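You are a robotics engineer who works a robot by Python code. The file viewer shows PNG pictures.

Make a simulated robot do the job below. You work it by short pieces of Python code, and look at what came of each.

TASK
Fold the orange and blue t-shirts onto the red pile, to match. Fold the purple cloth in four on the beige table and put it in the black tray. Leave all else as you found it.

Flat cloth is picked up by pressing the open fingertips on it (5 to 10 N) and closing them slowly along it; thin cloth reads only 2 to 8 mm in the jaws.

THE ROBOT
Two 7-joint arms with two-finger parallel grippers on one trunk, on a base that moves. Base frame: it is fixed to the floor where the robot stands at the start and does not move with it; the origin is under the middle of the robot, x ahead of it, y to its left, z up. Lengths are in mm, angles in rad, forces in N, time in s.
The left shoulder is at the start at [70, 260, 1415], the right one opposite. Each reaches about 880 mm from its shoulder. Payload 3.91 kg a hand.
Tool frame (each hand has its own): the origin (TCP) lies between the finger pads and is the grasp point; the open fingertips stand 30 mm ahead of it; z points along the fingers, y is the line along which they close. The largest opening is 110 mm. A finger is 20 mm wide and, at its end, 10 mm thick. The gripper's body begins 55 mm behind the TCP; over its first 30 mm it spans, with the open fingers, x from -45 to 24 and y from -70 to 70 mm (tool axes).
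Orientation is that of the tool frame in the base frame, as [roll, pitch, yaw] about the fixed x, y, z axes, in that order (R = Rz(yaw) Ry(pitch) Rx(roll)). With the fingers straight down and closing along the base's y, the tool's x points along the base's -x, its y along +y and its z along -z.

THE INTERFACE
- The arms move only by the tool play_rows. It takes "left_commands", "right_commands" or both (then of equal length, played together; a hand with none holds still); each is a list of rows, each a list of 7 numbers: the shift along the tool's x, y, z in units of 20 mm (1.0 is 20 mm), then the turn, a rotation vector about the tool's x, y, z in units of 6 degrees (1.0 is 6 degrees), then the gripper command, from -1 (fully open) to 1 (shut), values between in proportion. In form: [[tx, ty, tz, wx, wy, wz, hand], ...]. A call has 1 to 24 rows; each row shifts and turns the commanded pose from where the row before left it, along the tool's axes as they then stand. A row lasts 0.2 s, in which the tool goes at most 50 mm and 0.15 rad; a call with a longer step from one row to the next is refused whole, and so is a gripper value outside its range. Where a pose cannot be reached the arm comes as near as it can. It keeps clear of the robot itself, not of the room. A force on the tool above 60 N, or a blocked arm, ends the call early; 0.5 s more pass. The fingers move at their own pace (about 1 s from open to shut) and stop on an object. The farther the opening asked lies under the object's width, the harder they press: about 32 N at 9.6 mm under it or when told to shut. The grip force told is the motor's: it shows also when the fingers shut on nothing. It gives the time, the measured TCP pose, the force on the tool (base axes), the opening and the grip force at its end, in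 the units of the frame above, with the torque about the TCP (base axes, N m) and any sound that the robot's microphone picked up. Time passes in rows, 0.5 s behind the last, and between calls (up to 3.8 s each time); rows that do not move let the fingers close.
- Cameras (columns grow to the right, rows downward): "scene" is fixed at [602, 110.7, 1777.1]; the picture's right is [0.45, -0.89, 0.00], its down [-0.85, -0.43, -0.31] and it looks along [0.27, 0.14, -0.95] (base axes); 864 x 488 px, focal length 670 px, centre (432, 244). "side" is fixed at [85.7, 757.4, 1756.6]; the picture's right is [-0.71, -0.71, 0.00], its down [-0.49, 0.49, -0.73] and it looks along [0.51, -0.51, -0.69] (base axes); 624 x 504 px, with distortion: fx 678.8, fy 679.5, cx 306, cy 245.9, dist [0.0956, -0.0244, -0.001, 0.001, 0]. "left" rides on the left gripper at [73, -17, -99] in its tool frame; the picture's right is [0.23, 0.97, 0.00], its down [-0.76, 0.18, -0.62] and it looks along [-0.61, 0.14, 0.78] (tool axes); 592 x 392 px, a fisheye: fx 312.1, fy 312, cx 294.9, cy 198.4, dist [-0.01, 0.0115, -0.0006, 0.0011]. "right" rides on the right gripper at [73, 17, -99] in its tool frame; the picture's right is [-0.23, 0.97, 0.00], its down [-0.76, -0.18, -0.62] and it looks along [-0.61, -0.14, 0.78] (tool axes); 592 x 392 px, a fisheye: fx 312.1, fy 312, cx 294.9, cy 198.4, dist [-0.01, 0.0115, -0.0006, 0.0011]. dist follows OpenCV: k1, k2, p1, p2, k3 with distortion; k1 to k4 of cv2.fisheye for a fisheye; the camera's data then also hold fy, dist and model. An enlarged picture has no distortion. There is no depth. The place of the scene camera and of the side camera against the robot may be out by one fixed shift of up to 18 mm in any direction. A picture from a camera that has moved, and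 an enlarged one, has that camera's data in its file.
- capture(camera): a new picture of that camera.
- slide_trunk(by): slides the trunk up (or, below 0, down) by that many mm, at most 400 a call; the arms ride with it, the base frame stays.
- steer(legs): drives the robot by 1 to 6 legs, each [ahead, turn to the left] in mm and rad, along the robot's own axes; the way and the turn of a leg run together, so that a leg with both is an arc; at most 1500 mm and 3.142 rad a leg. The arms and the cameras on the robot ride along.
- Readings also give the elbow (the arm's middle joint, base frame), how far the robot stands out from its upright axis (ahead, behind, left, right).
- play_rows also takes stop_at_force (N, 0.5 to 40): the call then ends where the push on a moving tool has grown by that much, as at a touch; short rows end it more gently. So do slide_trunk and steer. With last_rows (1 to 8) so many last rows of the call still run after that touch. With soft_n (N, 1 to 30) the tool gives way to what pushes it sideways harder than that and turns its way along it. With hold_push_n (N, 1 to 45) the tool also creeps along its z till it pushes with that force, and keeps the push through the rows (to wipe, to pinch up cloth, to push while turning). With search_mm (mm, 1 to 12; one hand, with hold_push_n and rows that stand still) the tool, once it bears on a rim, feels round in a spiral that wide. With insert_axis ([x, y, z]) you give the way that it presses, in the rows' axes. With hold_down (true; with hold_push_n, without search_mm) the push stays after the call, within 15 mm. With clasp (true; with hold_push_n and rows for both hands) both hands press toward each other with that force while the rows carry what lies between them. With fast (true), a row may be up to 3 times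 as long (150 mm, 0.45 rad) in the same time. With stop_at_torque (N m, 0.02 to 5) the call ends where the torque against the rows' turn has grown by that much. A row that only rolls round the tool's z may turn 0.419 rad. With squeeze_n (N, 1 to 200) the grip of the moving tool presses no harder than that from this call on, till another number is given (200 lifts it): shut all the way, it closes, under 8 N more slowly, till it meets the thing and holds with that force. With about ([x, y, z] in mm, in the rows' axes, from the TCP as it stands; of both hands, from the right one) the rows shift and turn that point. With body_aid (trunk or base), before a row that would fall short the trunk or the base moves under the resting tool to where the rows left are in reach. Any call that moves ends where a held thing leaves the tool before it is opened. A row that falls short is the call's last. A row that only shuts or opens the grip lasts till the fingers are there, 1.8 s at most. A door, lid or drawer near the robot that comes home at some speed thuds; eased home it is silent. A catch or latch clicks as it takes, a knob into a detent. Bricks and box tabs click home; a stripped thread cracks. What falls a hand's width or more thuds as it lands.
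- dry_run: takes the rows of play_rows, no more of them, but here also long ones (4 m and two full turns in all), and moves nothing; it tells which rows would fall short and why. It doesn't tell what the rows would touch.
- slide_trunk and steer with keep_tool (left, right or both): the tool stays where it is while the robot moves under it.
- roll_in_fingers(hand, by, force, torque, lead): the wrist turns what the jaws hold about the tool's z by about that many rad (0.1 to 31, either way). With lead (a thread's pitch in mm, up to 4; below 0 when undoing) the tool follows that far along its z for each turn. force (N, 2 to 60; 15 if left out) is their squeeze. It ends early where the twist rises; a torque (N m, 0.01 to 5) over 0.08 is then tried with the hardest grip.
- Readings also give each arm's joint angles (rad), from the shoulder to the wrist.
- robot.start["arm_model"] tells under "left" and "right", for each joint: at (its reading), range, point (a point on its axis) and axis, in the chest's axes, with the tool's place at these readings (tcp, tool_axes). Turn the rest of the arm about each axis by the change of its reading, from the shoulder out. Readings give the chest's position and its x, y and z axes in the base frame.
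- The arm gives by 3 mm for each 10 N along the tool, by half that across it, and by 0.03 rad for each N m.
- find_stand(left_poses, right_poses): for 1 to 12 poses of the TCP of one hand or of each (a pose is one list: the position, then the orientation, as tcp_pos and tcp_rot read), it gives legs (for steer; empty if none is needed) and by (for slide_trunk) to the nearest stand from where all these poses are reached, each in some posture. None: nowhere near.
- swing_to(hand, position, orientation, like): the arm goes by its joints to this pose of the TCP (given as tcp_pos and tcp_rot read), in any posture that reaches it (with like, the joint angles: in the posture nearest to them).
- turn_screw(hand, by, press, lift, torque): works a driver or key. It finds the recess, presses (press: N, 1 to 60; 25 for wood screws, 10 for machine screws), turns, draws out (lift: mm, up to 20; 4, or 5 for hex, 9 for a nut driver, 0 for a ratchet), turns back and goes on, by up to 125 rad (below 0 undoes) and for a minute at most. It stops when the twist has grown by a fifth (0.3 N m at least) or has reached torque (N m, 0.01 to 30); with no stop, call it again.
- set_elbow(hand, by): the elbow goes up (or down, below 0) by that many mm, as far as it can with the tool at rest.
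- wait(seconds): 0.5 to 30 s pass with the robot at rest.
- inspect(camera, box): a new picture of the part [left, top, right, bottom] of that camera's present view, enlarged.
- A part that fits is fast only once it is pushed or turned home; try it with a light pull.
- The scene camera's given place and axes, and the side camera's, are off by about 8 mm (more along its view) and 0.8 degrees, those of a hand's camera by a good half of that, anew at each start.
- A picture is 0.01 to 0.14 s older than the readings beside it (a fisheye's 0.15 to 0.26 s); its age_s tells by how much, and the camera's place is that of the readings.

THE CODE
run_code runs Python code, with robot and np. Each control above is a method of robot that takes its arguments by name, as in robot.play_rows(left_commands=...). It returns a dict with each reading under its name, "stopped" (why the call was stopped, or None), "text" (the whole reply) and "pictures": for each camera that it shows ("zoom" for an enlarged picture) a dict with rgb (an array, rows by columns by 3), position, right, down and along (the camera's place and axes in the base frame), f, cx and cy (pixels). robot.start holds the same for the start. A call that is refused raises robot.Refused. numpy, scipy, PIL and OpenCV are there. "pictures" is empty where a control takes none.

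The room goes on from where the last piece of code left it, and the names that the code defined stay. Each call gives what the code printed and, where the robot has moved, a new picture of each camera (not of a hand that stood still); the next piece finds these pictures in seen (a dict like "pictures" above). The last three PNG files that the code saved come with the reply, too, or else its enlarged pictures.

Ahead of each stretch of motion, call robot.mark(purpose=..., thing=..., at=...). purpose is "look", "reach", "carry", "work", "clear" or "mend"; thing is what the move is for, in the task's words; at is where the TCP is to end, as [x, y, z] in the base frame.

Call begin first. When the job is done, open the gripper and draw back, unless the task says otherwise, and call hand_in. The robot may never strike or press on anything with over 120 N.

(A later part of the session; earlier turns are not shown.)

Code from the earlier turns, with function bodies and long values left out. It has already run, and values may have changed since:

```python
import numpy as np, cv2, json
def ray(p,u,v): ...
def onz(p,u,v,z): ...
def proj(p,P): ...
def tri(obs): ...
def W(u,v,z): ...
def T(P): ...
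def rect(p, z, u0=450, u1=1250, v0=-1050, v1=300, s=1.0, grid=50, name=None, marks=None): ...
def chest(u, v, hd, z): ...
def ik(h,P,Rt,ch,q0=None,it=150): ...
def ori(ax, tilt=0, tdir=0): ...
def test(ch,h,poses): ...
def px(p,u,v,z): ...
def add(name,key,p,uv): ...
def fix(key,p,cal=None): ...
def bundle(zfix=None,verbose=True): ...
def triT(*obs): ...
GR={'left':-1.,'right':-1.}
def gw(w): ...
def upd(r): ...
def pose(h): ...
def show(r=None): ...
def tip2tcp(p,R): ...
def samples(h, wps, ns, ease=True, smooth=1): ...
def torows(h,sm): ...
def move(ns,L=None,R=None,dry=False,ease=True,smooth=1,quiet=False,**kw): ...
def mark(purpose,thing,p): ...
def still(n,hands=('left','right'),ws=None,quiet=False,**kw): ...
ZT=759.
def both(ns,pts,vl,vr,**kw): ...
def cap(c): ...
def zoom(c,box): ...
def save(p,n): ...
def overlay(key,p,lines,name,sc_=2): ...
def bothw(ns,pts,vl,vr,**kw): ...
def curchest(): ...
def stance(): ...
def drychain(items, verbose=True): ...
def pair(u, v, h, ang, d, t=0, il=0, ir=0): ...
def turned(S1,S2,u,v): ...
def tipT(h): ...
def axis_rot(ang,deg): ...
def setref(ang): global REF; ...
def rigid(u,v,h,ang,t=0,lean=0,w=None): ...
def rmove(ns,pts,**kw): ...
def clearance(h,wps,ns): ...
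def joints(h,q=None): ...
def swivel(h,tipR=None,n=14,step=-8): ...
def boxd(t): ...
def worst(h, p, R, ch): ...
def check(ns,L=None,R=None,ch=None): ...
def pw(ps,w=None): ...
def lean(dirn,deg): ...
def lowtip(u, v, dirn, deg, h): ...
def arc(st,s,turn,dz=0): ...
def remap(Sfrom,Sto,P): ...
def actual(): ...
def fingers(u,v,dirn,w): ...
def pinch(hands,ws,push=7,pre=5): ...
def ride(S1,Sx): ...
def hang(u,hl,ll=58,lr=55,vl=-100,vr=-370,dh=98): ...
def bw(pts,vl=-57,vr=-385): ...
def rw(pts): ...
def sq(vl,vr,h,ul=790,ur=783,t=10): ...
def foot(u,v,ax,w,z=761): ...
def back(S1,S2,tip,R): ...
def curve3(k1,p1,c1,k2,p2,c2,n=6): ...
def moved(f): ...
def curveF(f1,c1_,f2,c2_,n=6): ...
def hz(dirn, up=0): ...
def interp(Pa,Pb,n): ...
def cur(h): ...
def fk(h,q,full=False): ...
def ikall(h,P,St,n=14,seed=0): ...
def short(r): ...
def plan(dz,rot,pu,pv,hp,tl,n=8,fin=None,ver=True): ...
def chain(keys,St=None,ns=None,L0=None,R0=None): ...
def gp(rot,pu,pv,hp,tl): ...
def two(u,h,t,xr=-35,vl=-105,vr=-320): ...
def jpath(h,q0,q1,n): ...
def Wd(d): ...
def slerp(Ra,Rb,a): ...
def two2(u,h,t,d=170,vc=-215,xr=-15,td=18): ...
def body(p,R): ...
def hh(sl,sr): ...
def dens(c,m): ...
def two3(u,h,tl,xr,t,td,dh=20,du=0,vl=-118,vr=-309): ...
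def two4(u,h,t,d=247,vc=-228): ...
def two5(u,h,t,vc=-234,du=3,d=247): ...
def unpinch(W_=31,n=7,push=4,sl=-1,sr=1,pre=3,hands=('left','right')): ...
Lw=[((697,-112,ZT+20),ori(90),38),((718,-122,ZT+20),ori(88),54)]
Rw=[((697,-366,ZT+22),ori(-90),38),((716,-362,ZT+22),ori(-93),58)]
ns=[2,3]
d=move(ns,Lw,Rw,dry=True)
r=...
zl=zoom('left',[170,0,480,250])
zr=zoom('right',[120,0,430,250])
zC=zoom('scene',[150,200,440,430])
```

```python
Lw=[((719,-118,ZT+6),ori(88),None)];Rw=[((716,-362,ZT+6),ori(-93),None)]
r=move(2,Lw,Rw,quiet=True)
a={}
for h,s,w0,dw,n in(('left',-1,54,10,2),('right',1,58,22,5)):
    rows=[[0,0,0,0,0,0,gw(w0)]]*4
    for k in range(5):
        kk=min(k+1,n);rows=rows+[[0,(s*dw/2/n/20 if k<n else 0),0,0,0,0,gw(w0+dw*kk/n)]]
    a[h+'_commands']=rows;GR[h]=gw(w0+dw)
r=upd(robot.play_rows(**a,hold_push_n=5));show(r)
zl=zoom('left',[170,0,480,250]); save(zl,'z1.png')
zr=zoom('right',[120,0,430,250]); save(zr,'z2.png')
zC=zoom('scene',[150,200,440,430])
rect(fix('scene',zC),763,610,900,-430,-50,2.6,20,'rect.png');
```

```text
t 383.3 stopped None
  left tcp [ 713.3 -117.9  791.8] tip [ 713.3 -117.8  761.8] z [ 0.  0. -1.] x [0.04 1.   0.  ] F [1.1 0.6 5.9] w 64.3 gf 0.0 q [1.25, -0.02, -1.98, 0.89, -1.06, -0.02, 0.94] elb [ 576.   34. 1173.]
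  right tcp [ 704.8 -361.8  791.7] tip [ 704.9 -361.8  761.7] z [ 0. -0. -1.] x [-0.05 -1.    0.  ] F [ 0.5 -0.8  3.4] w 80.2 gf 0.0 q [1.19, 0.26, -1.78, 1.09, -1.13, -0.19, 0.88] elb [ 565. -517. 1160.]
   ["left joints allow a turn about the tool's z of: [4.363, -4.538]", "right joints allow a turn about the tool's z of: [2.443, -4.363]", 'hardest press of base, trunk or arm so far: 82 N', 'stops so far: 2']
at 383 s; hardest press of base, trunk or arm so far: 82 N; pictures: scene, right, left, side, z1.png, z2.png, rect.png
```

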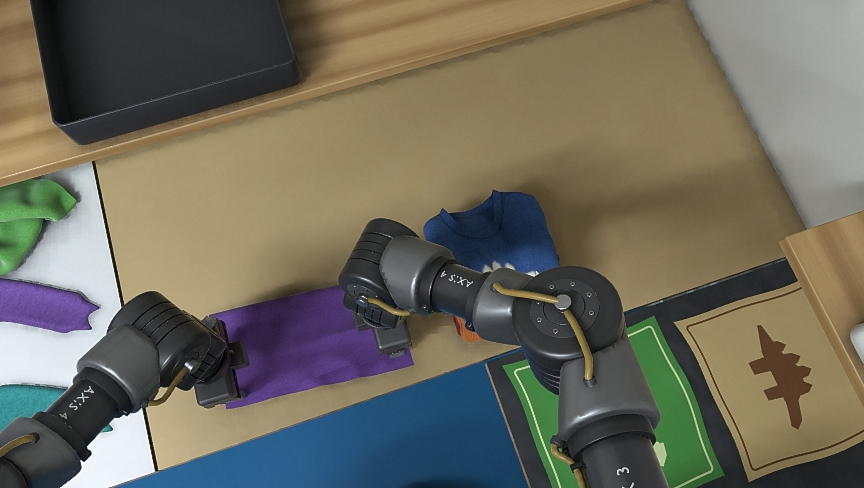

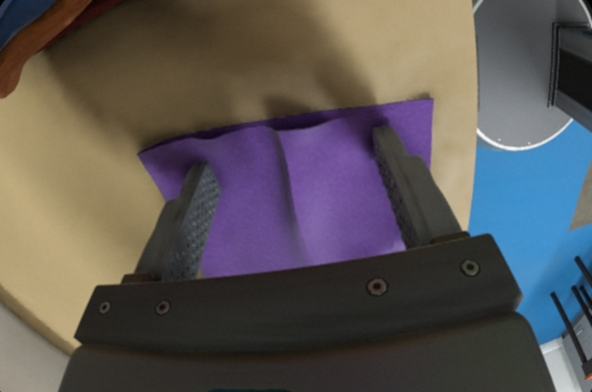

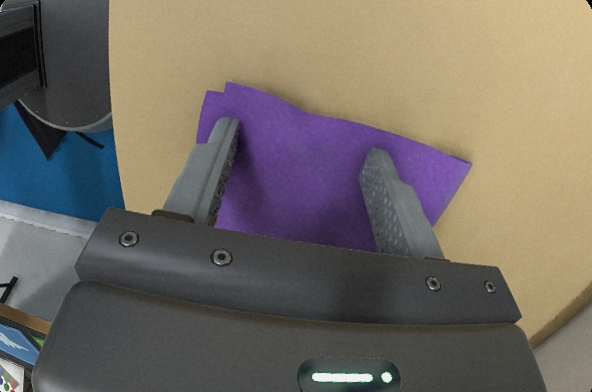

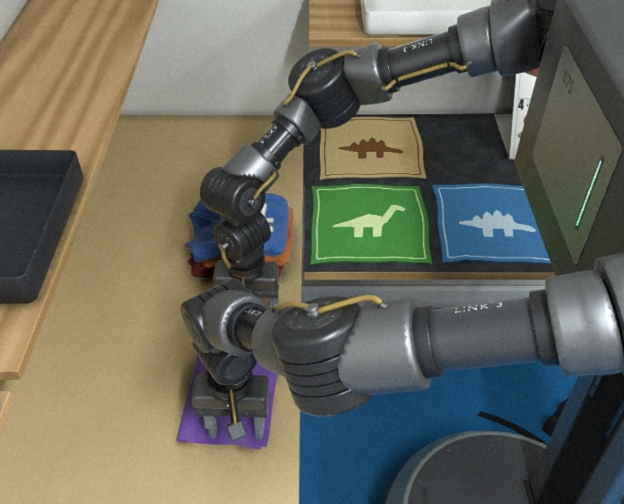

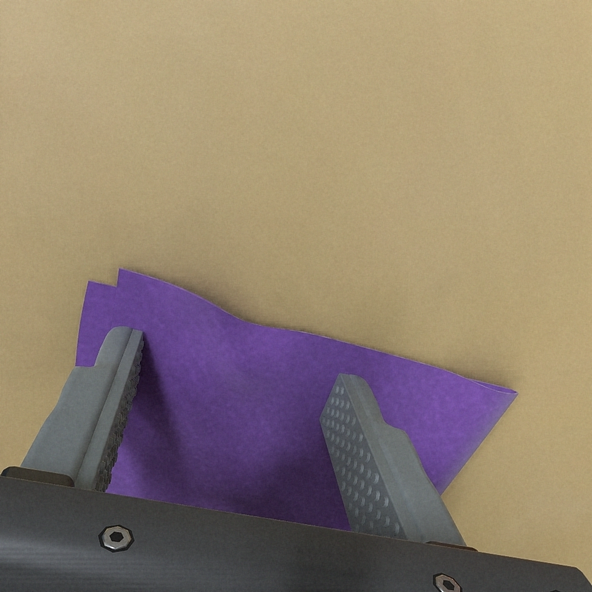

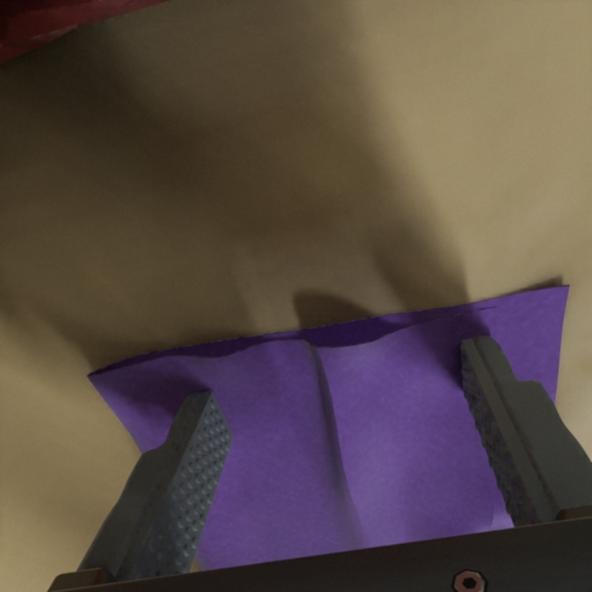

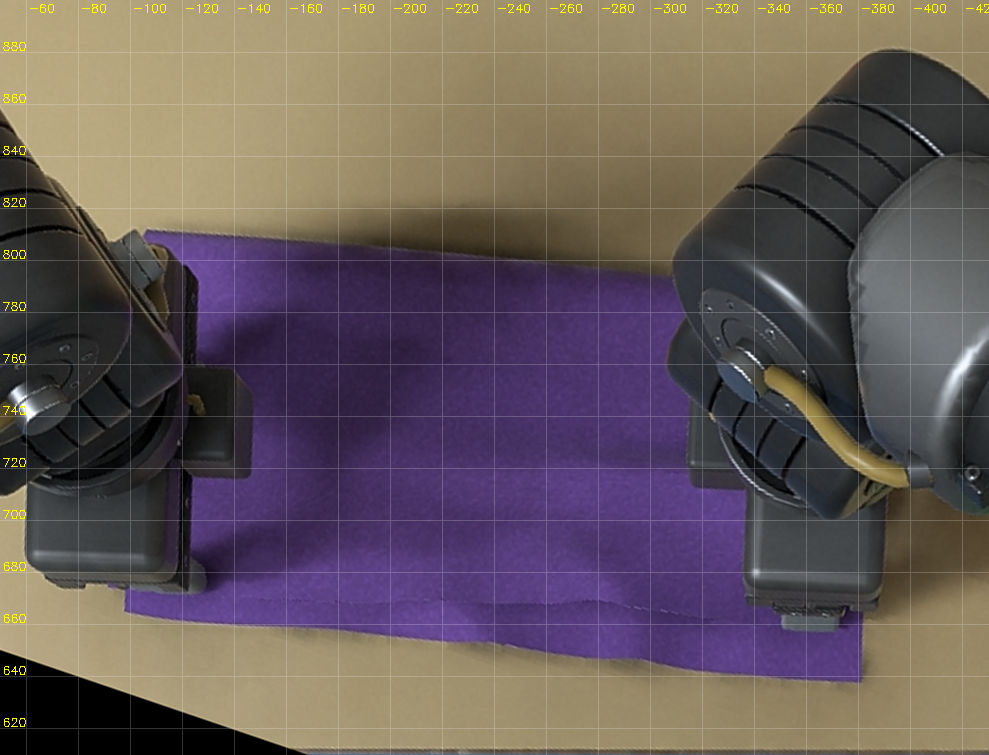

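```python
S=stance();print(S)
def mid(h,ang,il,ir,d=104,u=731,v=-244,t=0): return pair(u,v,h,ang,d,t,il,ir)
def sm_of(P): return [(tip2tcp(*P),P[1],0)]
for ang,il,ir in((-4,30,0),(-4,25,5),(176,0,30),(176,5,25),(-4,35,-5)):
    P=mid(35,ang,il,ir);print(ang,il,ir,'hh',hh(sm_of(P[0]),sm_of(P[1])),'wrist gap',round(np.linalg.norm(tip2tcp(*P[0])-190*P[0][1][:,2]-tip2tcp(*P[1])+190*P[1][1][:,2])))
    up=((tuple(tipT('left')+[0,0,30]),pose('left')[1]),(tuple(tipT('right')+[0,0,30]),pose('right')[1]))
    a2=-90 if ang<0 else 270
    chain([up,P,mid(0,ang,il,ir),mid(150,ang,il,ir,u=715),pair(790,-240,160,(ang+a2)/2,104,5,(il+15)/2,(ir+15)/2),pair(800,-240,155,a2,104,15,15,15),pair(680,-240,12,a2,104,10,15,15)],ns=[1,7,2,3,3,3,3])
```

```text
(np.float64(150.9), np.float64(-188.7), np.float64(-0.2), np.float64(1304.5))
-4 30 0 hh [36] wrist gap 216
left hand would fall short: row 15, 16, 17, 18, 19, 20, 21, 22 (row 15: the arm would meet the robot's body; short by 9.0 mm and 0.07 rad; another pos | right hand would fall short: row 9, 10 (row 9: joint 3 at its end (1 is at the shoulder); short by 10.0 mm and 0.0 rad; another posture of the arm rea
     [272, 99, 105, 40] [116, 23, 36, 75]
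-4 25 5 hh [35] wrist gap 217
left hand would fall short: row 15, 16, 17, 18, 19, 20, 21, 22 (row 15: the arm would meet the robot's body; short by 25.0 mm and 0.175 rad; another p | right hand would fall short: row 8, 9, 10, 11 (row 8: joint 3 at its end (1 is at the shoulder); short by 19.0 mm and 0.209 rad; another posture of th
     [272, 99, 105, 51] [116, 16, 35, 75]
176 0 30 hh [36] wrist gap 216
left hand would fall short: row 7, 8, 9, 10, 11, 12 (row 7: the arm would meet the robot's body; short by 11.0 mm and 0.122 rad; another posture of th | right hand would fall short: row 13, 20, 21, 22 (row 13: the arm would meet the robot's body; short by 33.0 mm and 0.0 rad; another posture of the arm
     [272, 7, 30, 75] [116, 101, 105, 40]
176 5 25 hh [35] wrist gap 217
left hand would fall short: row 7, 8, 9, 10, 11, 12, 13 (row 7: the arm would meet the robot's body; short by 22.0 mm and 0.244 rad; another posture o | right hand would fall short: row 12, 13, 14 (row 12: joint 5, 7 at its end (1 is at the shoulder); short by 22.0 mm and 0.0 rad; another posture of th
     [272, 0, 30, 75] [116, 101, 105, 51]
-4 35 -5 hh [34] wrist gap 215
left hand would fall short: row 15, 16, 17, 18, 19, 20, 21, 22 (row 15: the arm would meet the robot's body; short by 5.0 mm and 0.035 rad; another po
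     [272, 99, 105, 29] [116, 24, 37, 75]
at 383 s; hardest press of base, trunk or arm so far: 82 N; pictures: scene, side
```

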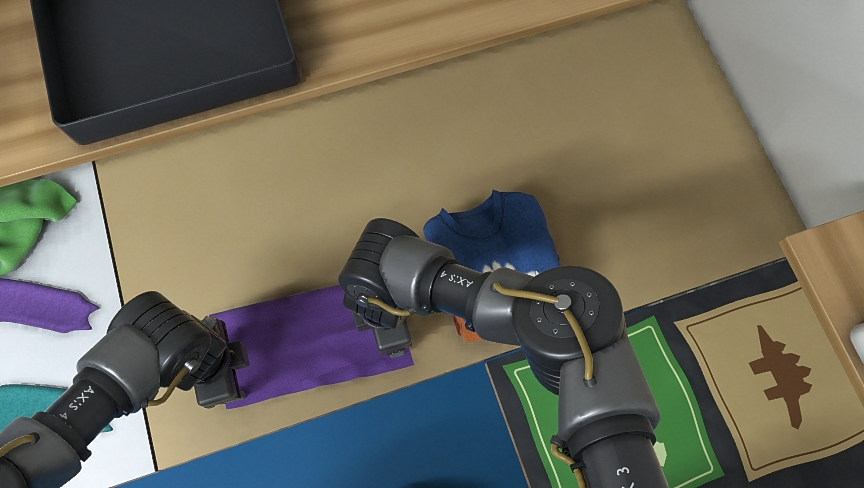

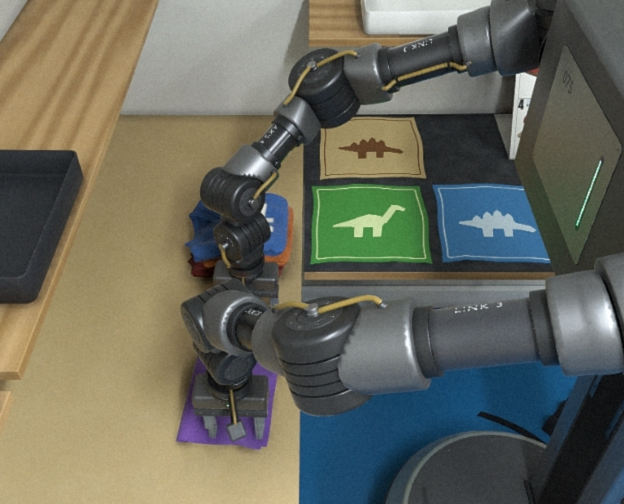

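```python
def chainS(keys):
    # keys: (stance, (L,R), n)
    St0=stance();L,R_=cur('left'),cur('right');it=[]
    for St,P,n in keys:
        L,R_=remap(St0,St,L),remap(St0,St,R_);St0=St
        it+=[(St,a,b) for a,b in zip(interp(L,P[0],n),interp(R_,P[1],n))];L,R_=P
    print(short(drychain(it,False)))
    print('    ',[min(worst('left',tip2tcp(*i[1]),i[1][1],chest(*i[0]))[j] for i in it) for j in range(4)],[min(worst('right',tip2tcp(*i[2]),i[2][1],chest(*i[0]))[j] for i in it) for j in range(4)],'hh',min(hh([(tip2tcp(*i[1]),i[1][1]) for i in it],[(tip2tcp(*i[2]),i[2][1]) for i in it])))
up=((tuple(tipT('left')+[0,0,30]),pose('left')[1]),(tuple(tipT('right')+[0,0,30]),pose('right')[1]))
Sh=(S[0],S[1],S[2],1424)
for il,ir,l2 in((35,-5,15),(36,-3,20),(40,-5,22)):
  for t in(0,-10,10):
    print(il,ir,l2,t)
    chainS([(S,up,1),(S,mid(35,-4,il,ir),6),(S,mid(0,-4,il,ir),1),(Sh,mid(120,-4,il,ir),1),(Sh,pair(745,-240,155,-35,104,t,il-5,ir+12),3),(Sh,pair(780,-240,160,-65,104,15,l2+3,l2-3),3),(Sh,pair(805,-240,150,-90,104,20,l2,l2),3),(Sh,pair(690,-240,12,-90,104,10,l2,l2),4)])
```

```text
35 -5 15 0
right hand would fall short: row 11, 12 (row 11: joint 3 at its end (1 is at the shoulder); short by 11.0 mm and 0.157 rad; another posture of the arm
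     [272, 108, 115, 29] [128, 35, 53, 75] hh 21
35 -5 15 -10
right hand would fall short: row 10, 11, 12, 13 (row 10: joint 3 at its end (1 is at the shoulder); short by 8.0 mm and 0.122 rad; another posture of 
     [272, 108, 115, 29] [128, 12, 41, 75] hh 21
35 -5 15 10
every row is in reach
     [272, 108, 115, 29] [128, 49, 64, 75] hh 21
36 -3 20 0
right hand would fall short: row 10, 11, 12, 13 (row 10: joint 3 at its end (1 is at the shoulder); short by 15.0 mm and 0.192 rad; another posture of
     [272, 107, 114, 26] [128, 30, 52, 70] hh 25
36 -3 20 -10
right hand would fall short: row 10, 11, 12, 13 (row 10: joint 3 at its end (1 is at the shoulder); short by 14.0 mm and 0.209 rad; another posture of
     [272, 107, 114, 26] [128, 4, 35, 70] hh 25
36 -3 20 10
every row is in reach
     [272, 107, 114, 26] [128, 41, 63, 70] hh 25
40 -5 22 0
right hand would fall short: row 11, 12 (row 11: joint 3 at its end (1 is at the shoulder); short by 11.0 mm and 0.157 rad; another posture of the arm
     [272, 105, 113, 17] [128, 35, 53, 68] hh 26
40 -5 22 -10
right hand would fall short: row 10, 11, 12, 13 (row 10: joint 3 at its end (1 is at the shoulder); short by 8.0 mm and 0.122 rad; another posture of 
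     [272, 105, 113, 17] [128, 12, 41, 68] hh 26
40 -5 22 10
every row is in reach
     [272, 105, 113, 17] [128, 49, 64, 68] hh 26
at 383 s; hardest press of base, trunk or arm so far: 82 N; pictures: scene, side
```

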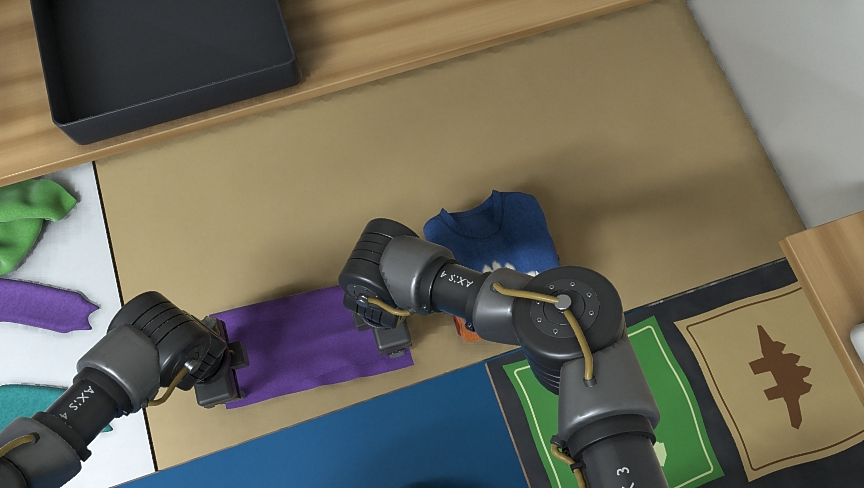

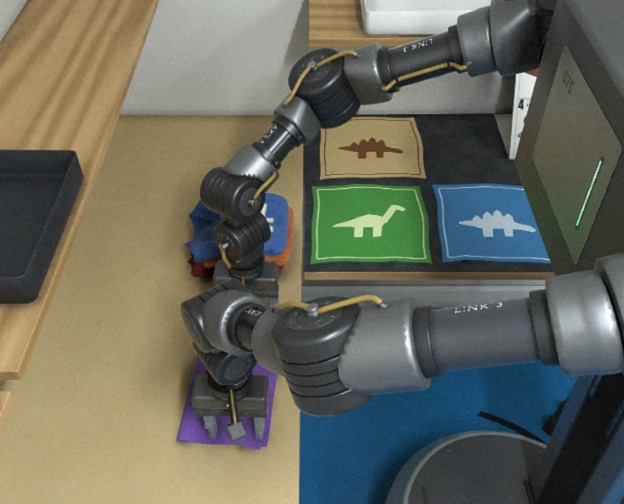

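```python
fl=fix('left',zl);fr=fix('right',zr)
Ln,Lt,Lf_=[T(onz(fl,*q,zz)) for q,zz in(((88,281),761),((119,268),763),((517,391),763))]
Rn,Rt,Rf_=[T(onz(fr,*q,zz)) for q,zz in(((568,285),763),((490,306),765),((88,376),763))]
for n,p in zip('Ln Lt Lf Rn Rt Rf'.split(),(Ln,Lt,Lf_,Rn,Rt,Rf_)): print(n,p.round(1))
print('near mid',((Ln+Rn)/2).round(1),((Lt+Rt)/2).round(1),'far mid',((Lf_+Rf_)/2).round(1),np.linalg.norm(Ln-Rn),np.linalg.norm(Lt-Rt),np.linalg.norm(Lf_-Rf_))
```

```text
Ln [668.6 -94.4 761. ]
Lt [677.4 -88.4 763. ]
Lf [ 808.1 -103.3  763. ]
Rn [ 635.4 -375.7  763. ]
Rt [ 657.  -376.5  765. ]
Rf [ 780.2 -387.6  763. ]
near mid [ 652. -235.  762.] [ 667.2 -232.5  764. ] far mid [ 794.2 -245.4  763. ] 283.2171029600151 288.77882231281984 285.66421356298173
at 383 s; hardest press of base, trunk or arm so far: 82 N; pictures: none, as the robot has not moved
```

```python
ang=-5.2
RLm,RRm=ori(ang+180,35,ang),ori(ang,5,ang)
cL=(677,-236);cR=(782,-244.8)
tL=lowtip(*cL,ang,35,3);tR=(*cR,ZT+4);print(np.round(tL,1),tR)
zL=T(RLm[:,2]);zR_=T(RRm[:,2])
pL=np.array(tL)-zL*9;pR=np.array(tR)-zR_*7
L0,R0=cur('left'),cur('right')
Lw=[((711,-122,ZT+32),slerp(L0[1],RLm,.08),60),((668,-190,ZT+55),slerp(L0[1],RLm,.8),38),(tuple(pL+[-8,0,22]),RLm,36),(tuple(pL),RLm,36)]
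Rw=[((708,-358,ZT+32),slerp(R0[1],RRm,.08),72),((775,-295,ZT+50),slerp(R0[1],RRm,.8),38),(tuple(pR+[0,0,22]),RRm,36),(tuple(pR),RRm,36)]
ns=[3,10,4,3]
check(ns,Lw,Rw);d=move(ns,Lw,Rw,dry=True);print(hh(samples('left',Lw,ns),samples('right',Rw,ns)))
d=move(ns+[2],Lw+[(tuple(np.array(tL)+zL*6),RLm,36)],Rw+[(tuple(np.array(tR)+zR_*6),RRm,36)],dry=True)
```

```text
[ 685.2 -236.7  767.7] (782, -244.8, 763.0)
left worst-case elbow 272 (row 4 ) j5 117 (row 1 ) hand 179 (row 1 ) body over table 45
right worst-case elbow 135 (row 3 ) j5 66 (row 17 ) hand 120 (row 14 ) body over table 92
left max step 13.0 0.116
right max step 13.3 0.11
every row is in reach
[122, 120, 117, 106, 96, 86, 78, 71, 65, 61, 59, 59, 58, 50, 45, 42, 39, 36, 33, 32]
left max step 13.0 0.116
right max step 13.3 0.11
every row is in reach
at 383 s; hardest press of base, trunk or arm so far: 82 N; pictures: scene, side
```

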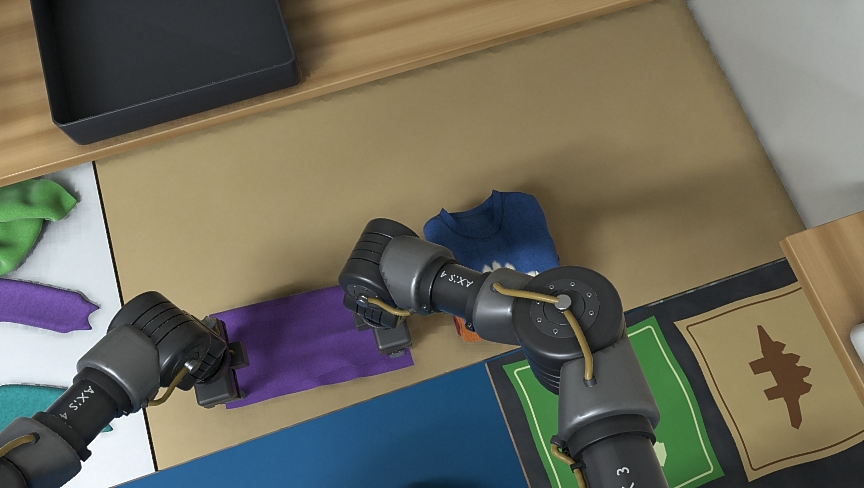

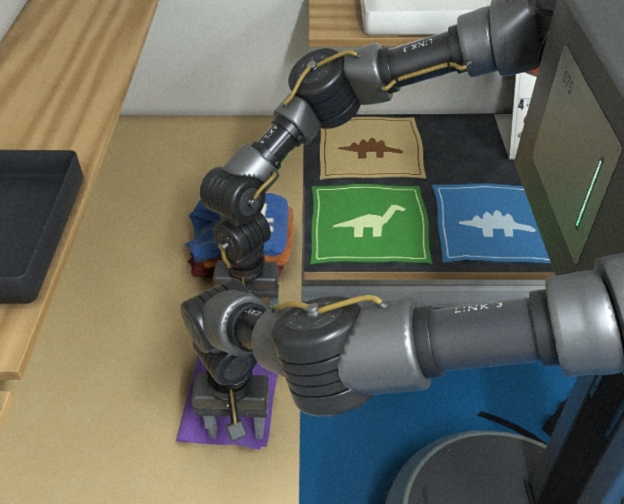

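```python
Lw[0]=(Lw[0][0],Lw[0][1],None);Rw[0]=(Rw[0][0],Rw[0][1],None)
mark('reach','purple cloth',(728,-240,ZT+32))
r=move(ns,Lw,Rw);actual()
zC=zoom('scene',[150,200,440,430])
rect(fix('scene',zC),763,610,900,-430,-50,2.6,20,'rect.png');
pl=cap('left');pr=cap('right')
overlay('left',pl,foot(*cL,ang,36,763),'o1.png',2)
overlay('right',pr,foot(*cR,ang,36,763),'o2.png',2)
```

```text
t 387.8 stopped None
  left tcp [ 663.5 -234.6  797.6] tip [ 680.6 -236.1  773. ] z [ 0.57 -0.05 -0.82] x [-0.82  0.08 -0.57] F [ 0.  -0.1 -0.1] w 36.5 gf 0.0 q [0.96, -0.02, -1.71, 1.32, -0.83, -1.09, 2.43] elb [ 529.   34. 1085.]
  right tcp [ 778.4 -244.2  799.1] tip [ 780.9 -244.4  769.2] z [ 0.08 -0.   -1.  ] x [ 0.99 -0.09  0.08] F [-0.6 -0.8  1.2] w 36.1 gf 0.0 q [1.24, -0.26, -2.32, 0.42, -0.91, 0.35, -0.53] elb [ 555. -332. 1168.]
   ["left joints allow a turn about the tool's z of: [6.283, -2.618]", "right joints allow a turn about the tool's z of: [3.665, -2.618]", 'hardest press of base, trunk or arm so far: 82 N', 'stops so far: 2']
{'left': [('elb', 405, 'shelfW'), ('j5', 361, 'shelf'), ('j6', 402, 'shelf')], 'right': [('elb', 383, 'tray'), ('j5', 202, 'shelf'), ('j6', 198, 'shelf')]}
at 388 s; hardest press of base, trunk or arm so far: 82 N; pictures: scene, right, left, side, rect.png, o1.png, o2.png
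```

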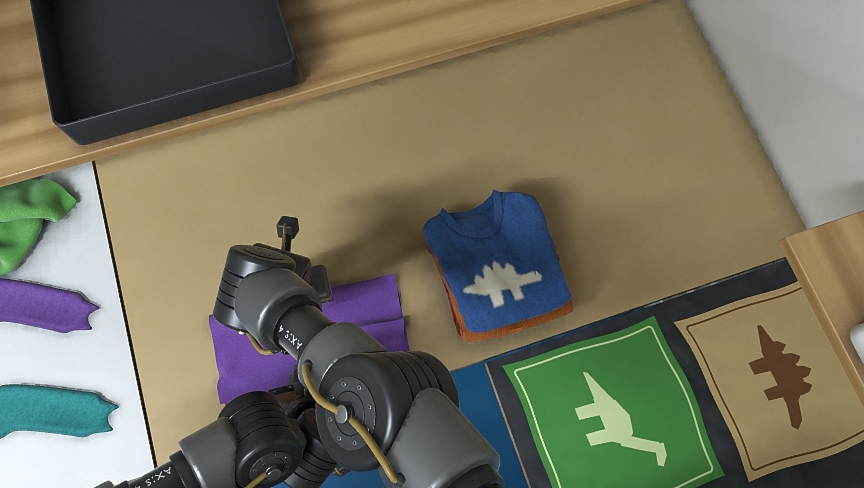

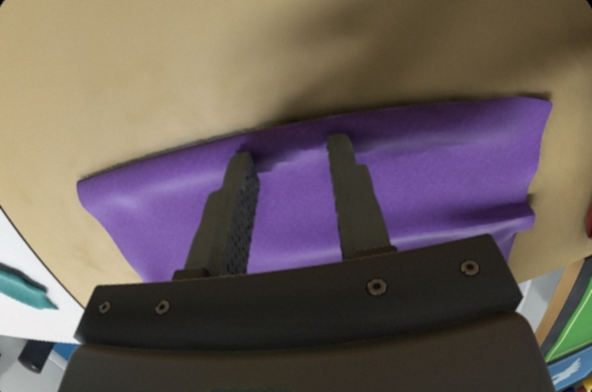

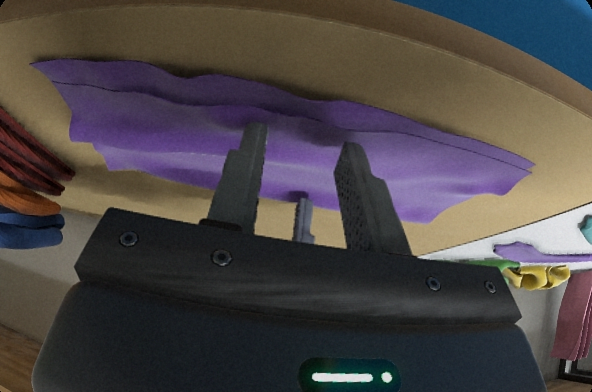

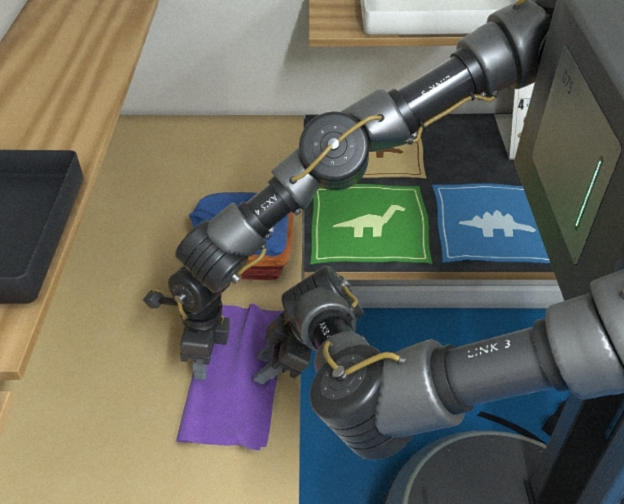

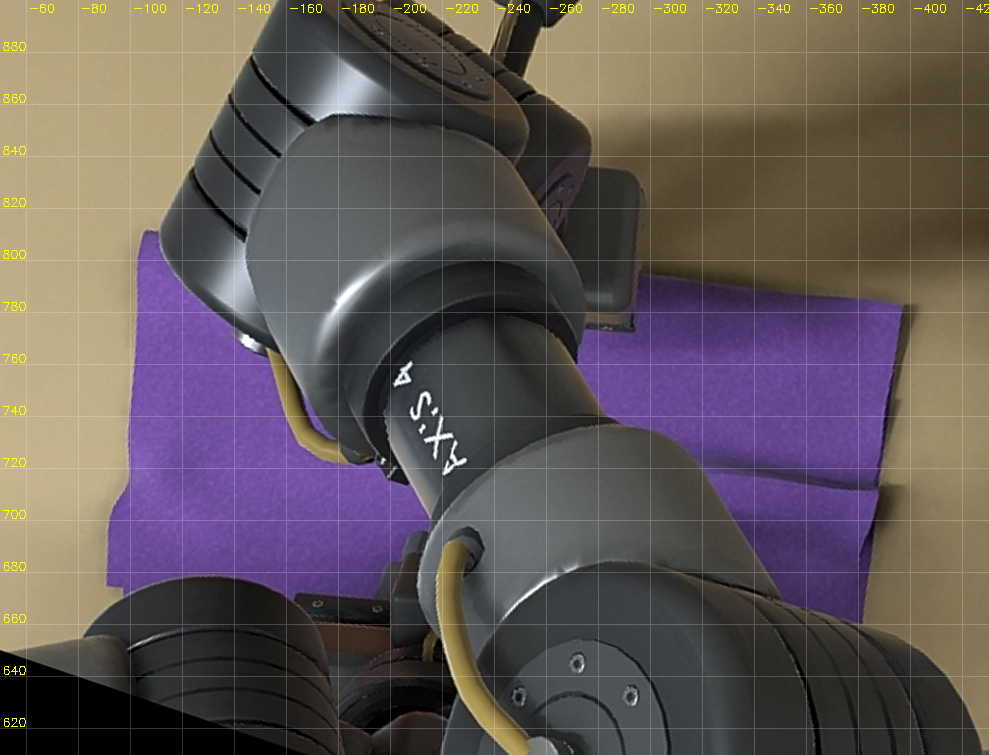

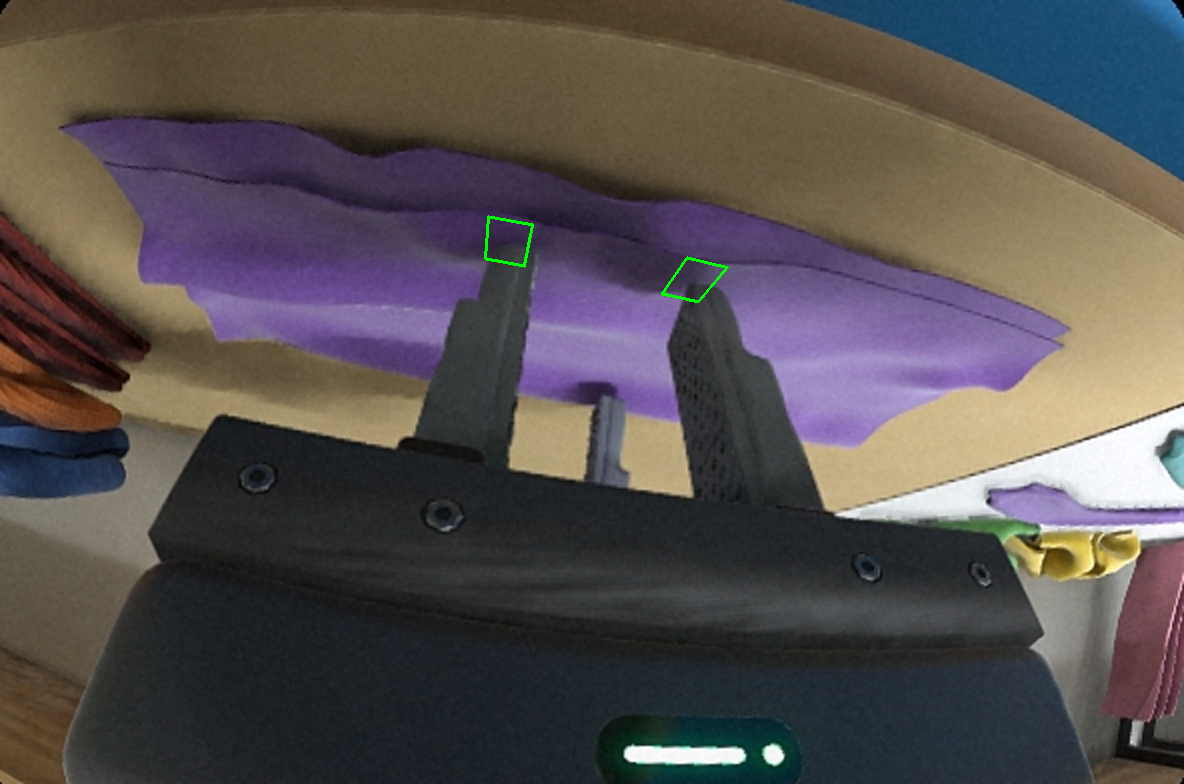

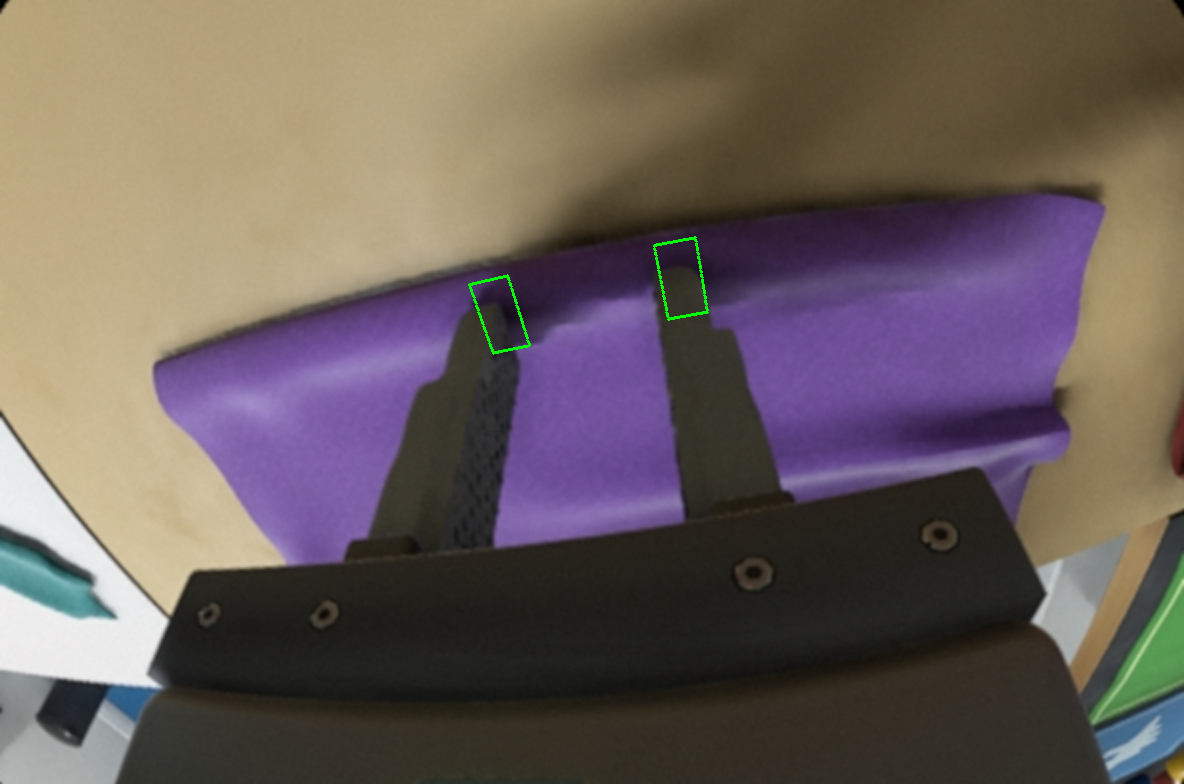

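```python
ps=cap('scene');pa_=cap('side')
a_=triT(('right',pr,76.3,183.5),('scene',ps,209,316));b_=triT(('right',pr,552,103.5),('scene',ps,397,275));print(a_,b_,(a_[0]+b_[0])/2)
fl=fix('left',pl);c_=T(onz(fl,535,164,761));d_=T(onz(fl,30,63.5,765));print(c_.round(),d_.round(),((c_+d_)/2).round())
midv=(a_[0]+b_[0])[1]/2
if abs(midv+246)<5:
    r=pinch(['left','right'],[27,18,9],push=8,pre=6)
    zr=zoom('right',[60,40,560,260]); save(zr,'z2.png')
    zl=zoom('left',[100,20,540,260]); save(zl,'z3.png')
```

```text
(array([ 808., -107.,  765.]), [1.4, 1.4]) (array([ 775., -397.,  765.]), [4.4, 4.4]) [ 791.5 -252.   765. ]
[ 660. -103.  761.] [ 634. -367.  765.] [ 647. -235.  763.]
at 388 s; hardest press of base, trunk or arm so far: 82 N; pictures: none, as the robot has not moved
```

```python
fr=fix('right',pr)
for zz in(762,766,772): print(zz,T(onz(fr,76.3,183.5,zz)).round(),T(onz(fr,552,103.5,zz)).round(),T(onz(fix('scene',ps),209,316,zz)).round(),T(onz(fix('scene',ps),397,275,zz)).round(),T(onz(fix('side',pa_),177,440,zz)).round())
```

```text
762 [ 806. -105.  762.] [ 771. -396.  762.] [ 810. -105.  762.] [ 780. -400.  762.] [ 811. -103.  762.]
766 [ 807. -109.  766.] [ 773. -392.  766.] [ 809. -106.  766.] [ 779. -400.  766.] [ 810. -100.  766.]
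772 [ 809. -116.  772.] [ 776. -387.  772.] [ 807. -108.  772.] [ 777. -399.  772.] [809. -97. 772.]
at 388 s; hardest press of base, trunk or arm so far: 82 N; pictures: none, as the robot has not moved
```

```python
a={}
for h,dv in(('left',-2),('right',-4)):
    s=pose(h)[1].T@Wd((0,dv,0))/20
    a[h+'_commands']=[[*s,0,0,0,GR[h]]]+[[0,0,0,0,0,0,GR[h]]]*5+[[0,0,0,0,0,0,gw(x)] for x in(27,18,9)]+[[0,0,0,0,0,0,1.0]]*2
r=upd(robot.play_rows(**a,hold_push_n=8));show(r)
if not r['stopped'] and 'out of reach' not in r['text']: GR['left']=GR['right']=1.0
zr=zoom('right',[60,40,560,260]); save(zr,'z2.png')
zl=zoom('left',[100,20,540,260]); save(zl,'z3.png')
```

```text
t 395.9 stopped None
  left tcp [ 670.4 -237.5  791.6] tip [ 687.7 -239.1  767.1] z [ 0.58 -0.05 -0.82] x [-0.81  0.07 -0.58] F [ 0.1  0.6 10.7] w 2.1 gf 11.1 q [0.97, -0.03, -1.73, 1.27, -0.76, -1.06, 2.39] elb [ 530.   30. 1086.]
  right tcp [ 779.4 -248.4  791.8] tip [ 782.2 -248.7  761.9] z [ 0.09 -0.01 -1.  ] x [ 0.99 -0.09  0.09] F [-1.5 -0.8  7.5] w 2.3 gf 31.9 q [1.21, -0.28, -2.4, 0.34, -0.88, 0.42, -0.52] elb [ 547. -323. 1156.]
   ["left joints allow a turn about the tool's z of: [6.283, -2.618]", "right joints allow a turn about the tool's z of: [3.491, -2.618]", 'hardest press of base, trunk or arm so far: 82 N', 'stops so far: 2']
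at 396 s; hardest press of base, trunk or arm so far: 82 N; pictures: scene, right, left, side, z2.png, z3.png
```

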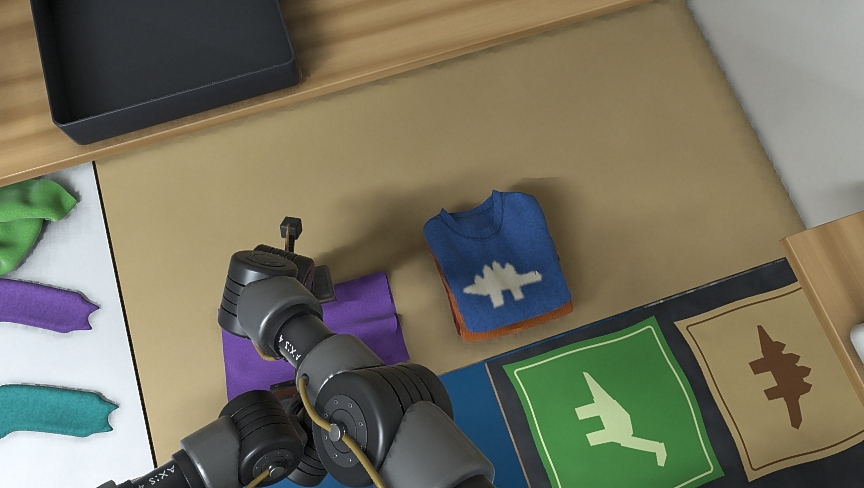

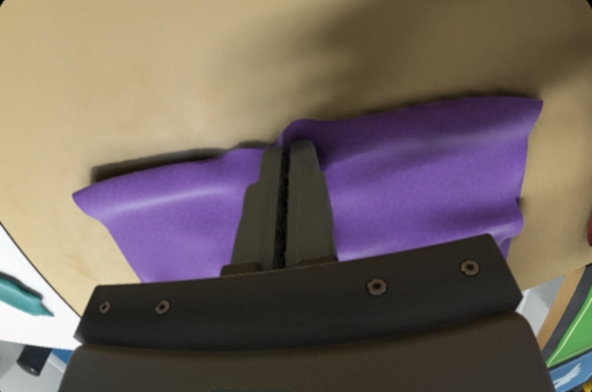

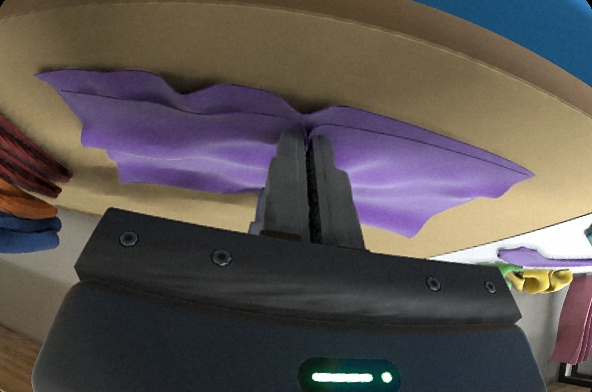

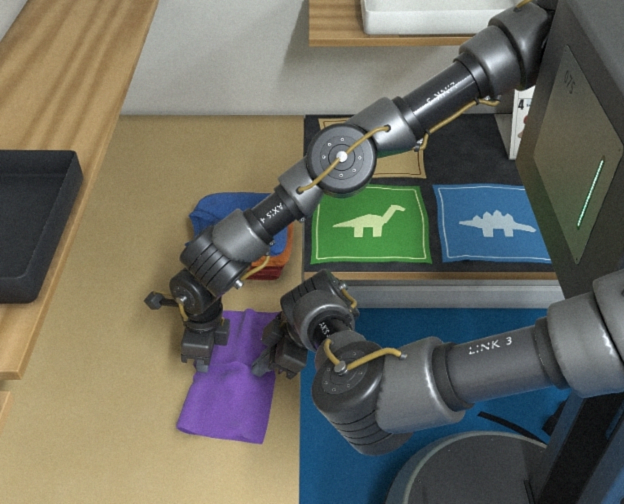

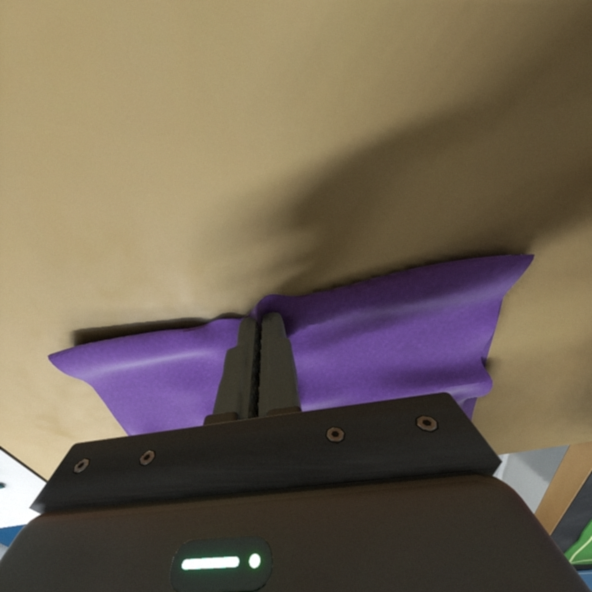

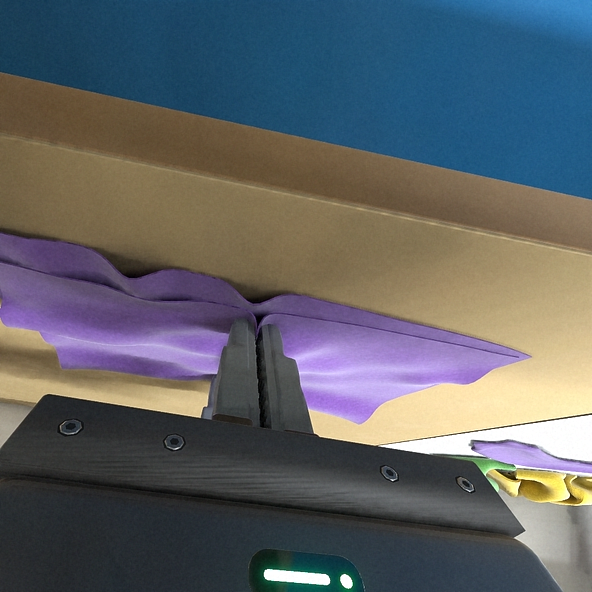

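```python
setref(-5.7)
mark('work','purple cloth',(735,-244,ZT+155))
S=stance();print(ride(S,(S[0],S[1],S[2],S[3]+120)))
r=upd(robot.slide_trunk(by=119)); show(r); actual(); print(stance())
zl=zoom('left',[100,0,540,260]); save(zl,'z3.png')
zr=zoom('right',[100,0,500,260]); save(zr,'z2.png')
zA=zoom('side',[140,270,320,450]); save(zA,'z1.png')
```

```text
[([407, 352, 375], [688.0, -239.0, 887.0], [554.0, -227.0, 950.0]), ([411, 209, 173], [782.0, -249.0, 882.0], [843.0, -254.0, 1017.0])]
t 398.1 stopped None
  left tcp [ 670.7 -237.   905.8] tip [ 687.7 -238.5  881.2] z [ 0.57 -0.05 -0.82] x [-0.82  0.07 -0.57] F [0.3 0.7 0.1] w 2.1 gf 10.6 q [0.96, -0.03, -1.74, 1.26, -0.76, -1.05, 2.39] elb [ 529.   28. 1204.]
  right tcp [ 779.2 -248.1  906.8] tip [ 781.9 -248.3  876.9] z [ 0.09 -0.01 -1.  ] x [ 0.99 -0.09  0.09] F [-0.7 -0.4  1.2] w 1.9 gf 32.3 q [1.21, -0.28, -2.41, 0.35, -0.87, 0.41, -0.5] elb [ 547. -325. 1275.]
   ['hardest press of base, trunk or arm so far: 82 N', 'stops so far: 2']
{'left': [('elb', 406, 'shelfW'), ('j5', 351, 'shelf'), ('j6', 373, 'shelf')], 'right': [('elb', 409, 'tray'), ('j5', 208, 'tray'), ('j6', 173, 'shelf')]}
(np.float64(151.4), np.float64(-188.3), np.float64(-0.2), np.float64(1423.0))
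at 398 s; hardest press of base, trunk or arm so far: 82 N; pictures: scene, right, left, side, z3.png, z2.png, z1.png
```

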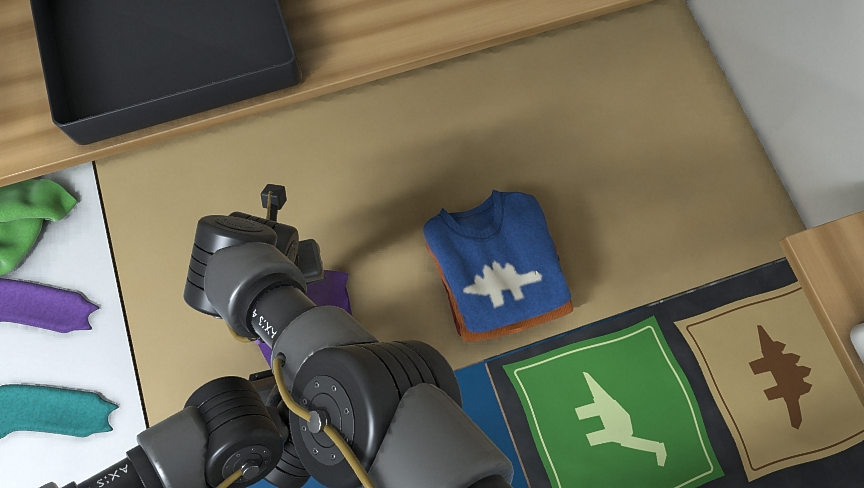

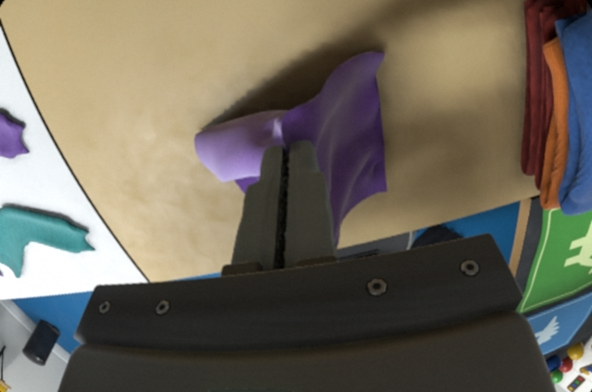

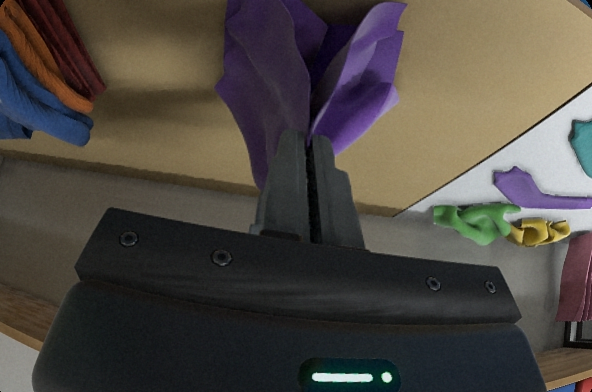

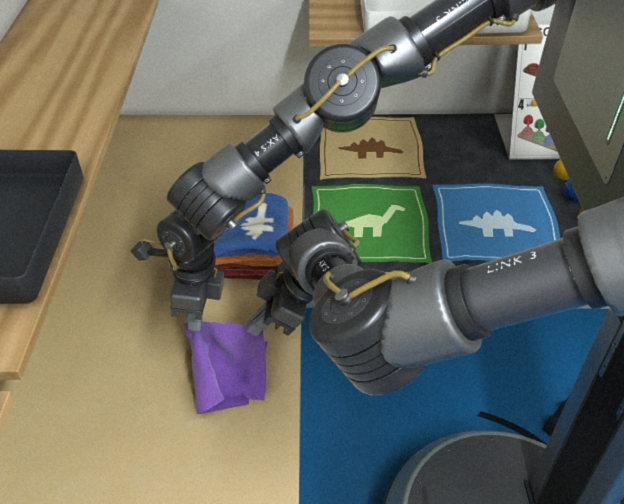

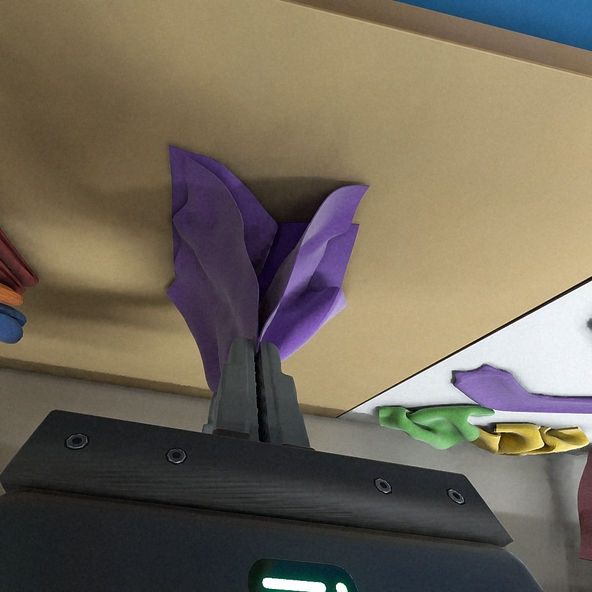

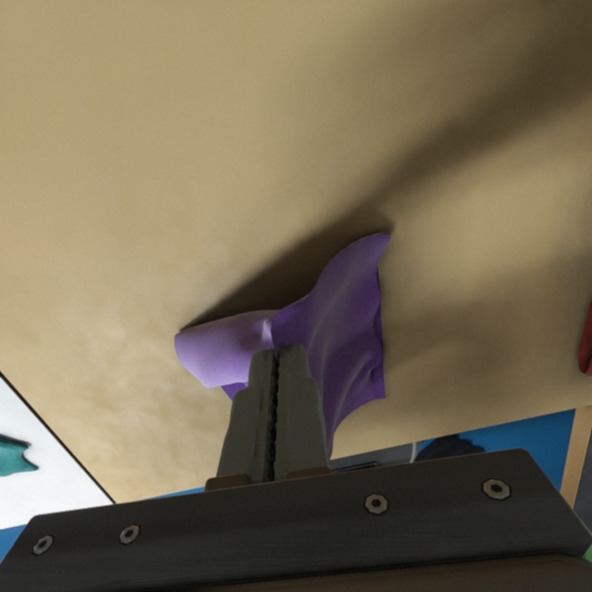

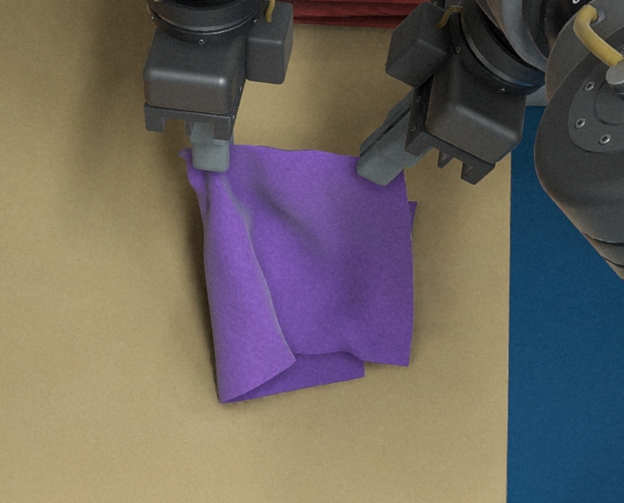

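```python
zl=zoom('left',[200,0,420,200]); save(zl,'z3.png')
zr=zoom('right',[180,35,400,255]); save(zr,'z2.png')
zA=zoom('side',[170,305,290,425]); save(zA,'z1.png')
```

```text
at 398 s; hardest press of base, trunk or arm so far: 82 N; pictures: z3.png, z2.png, z1.png
```

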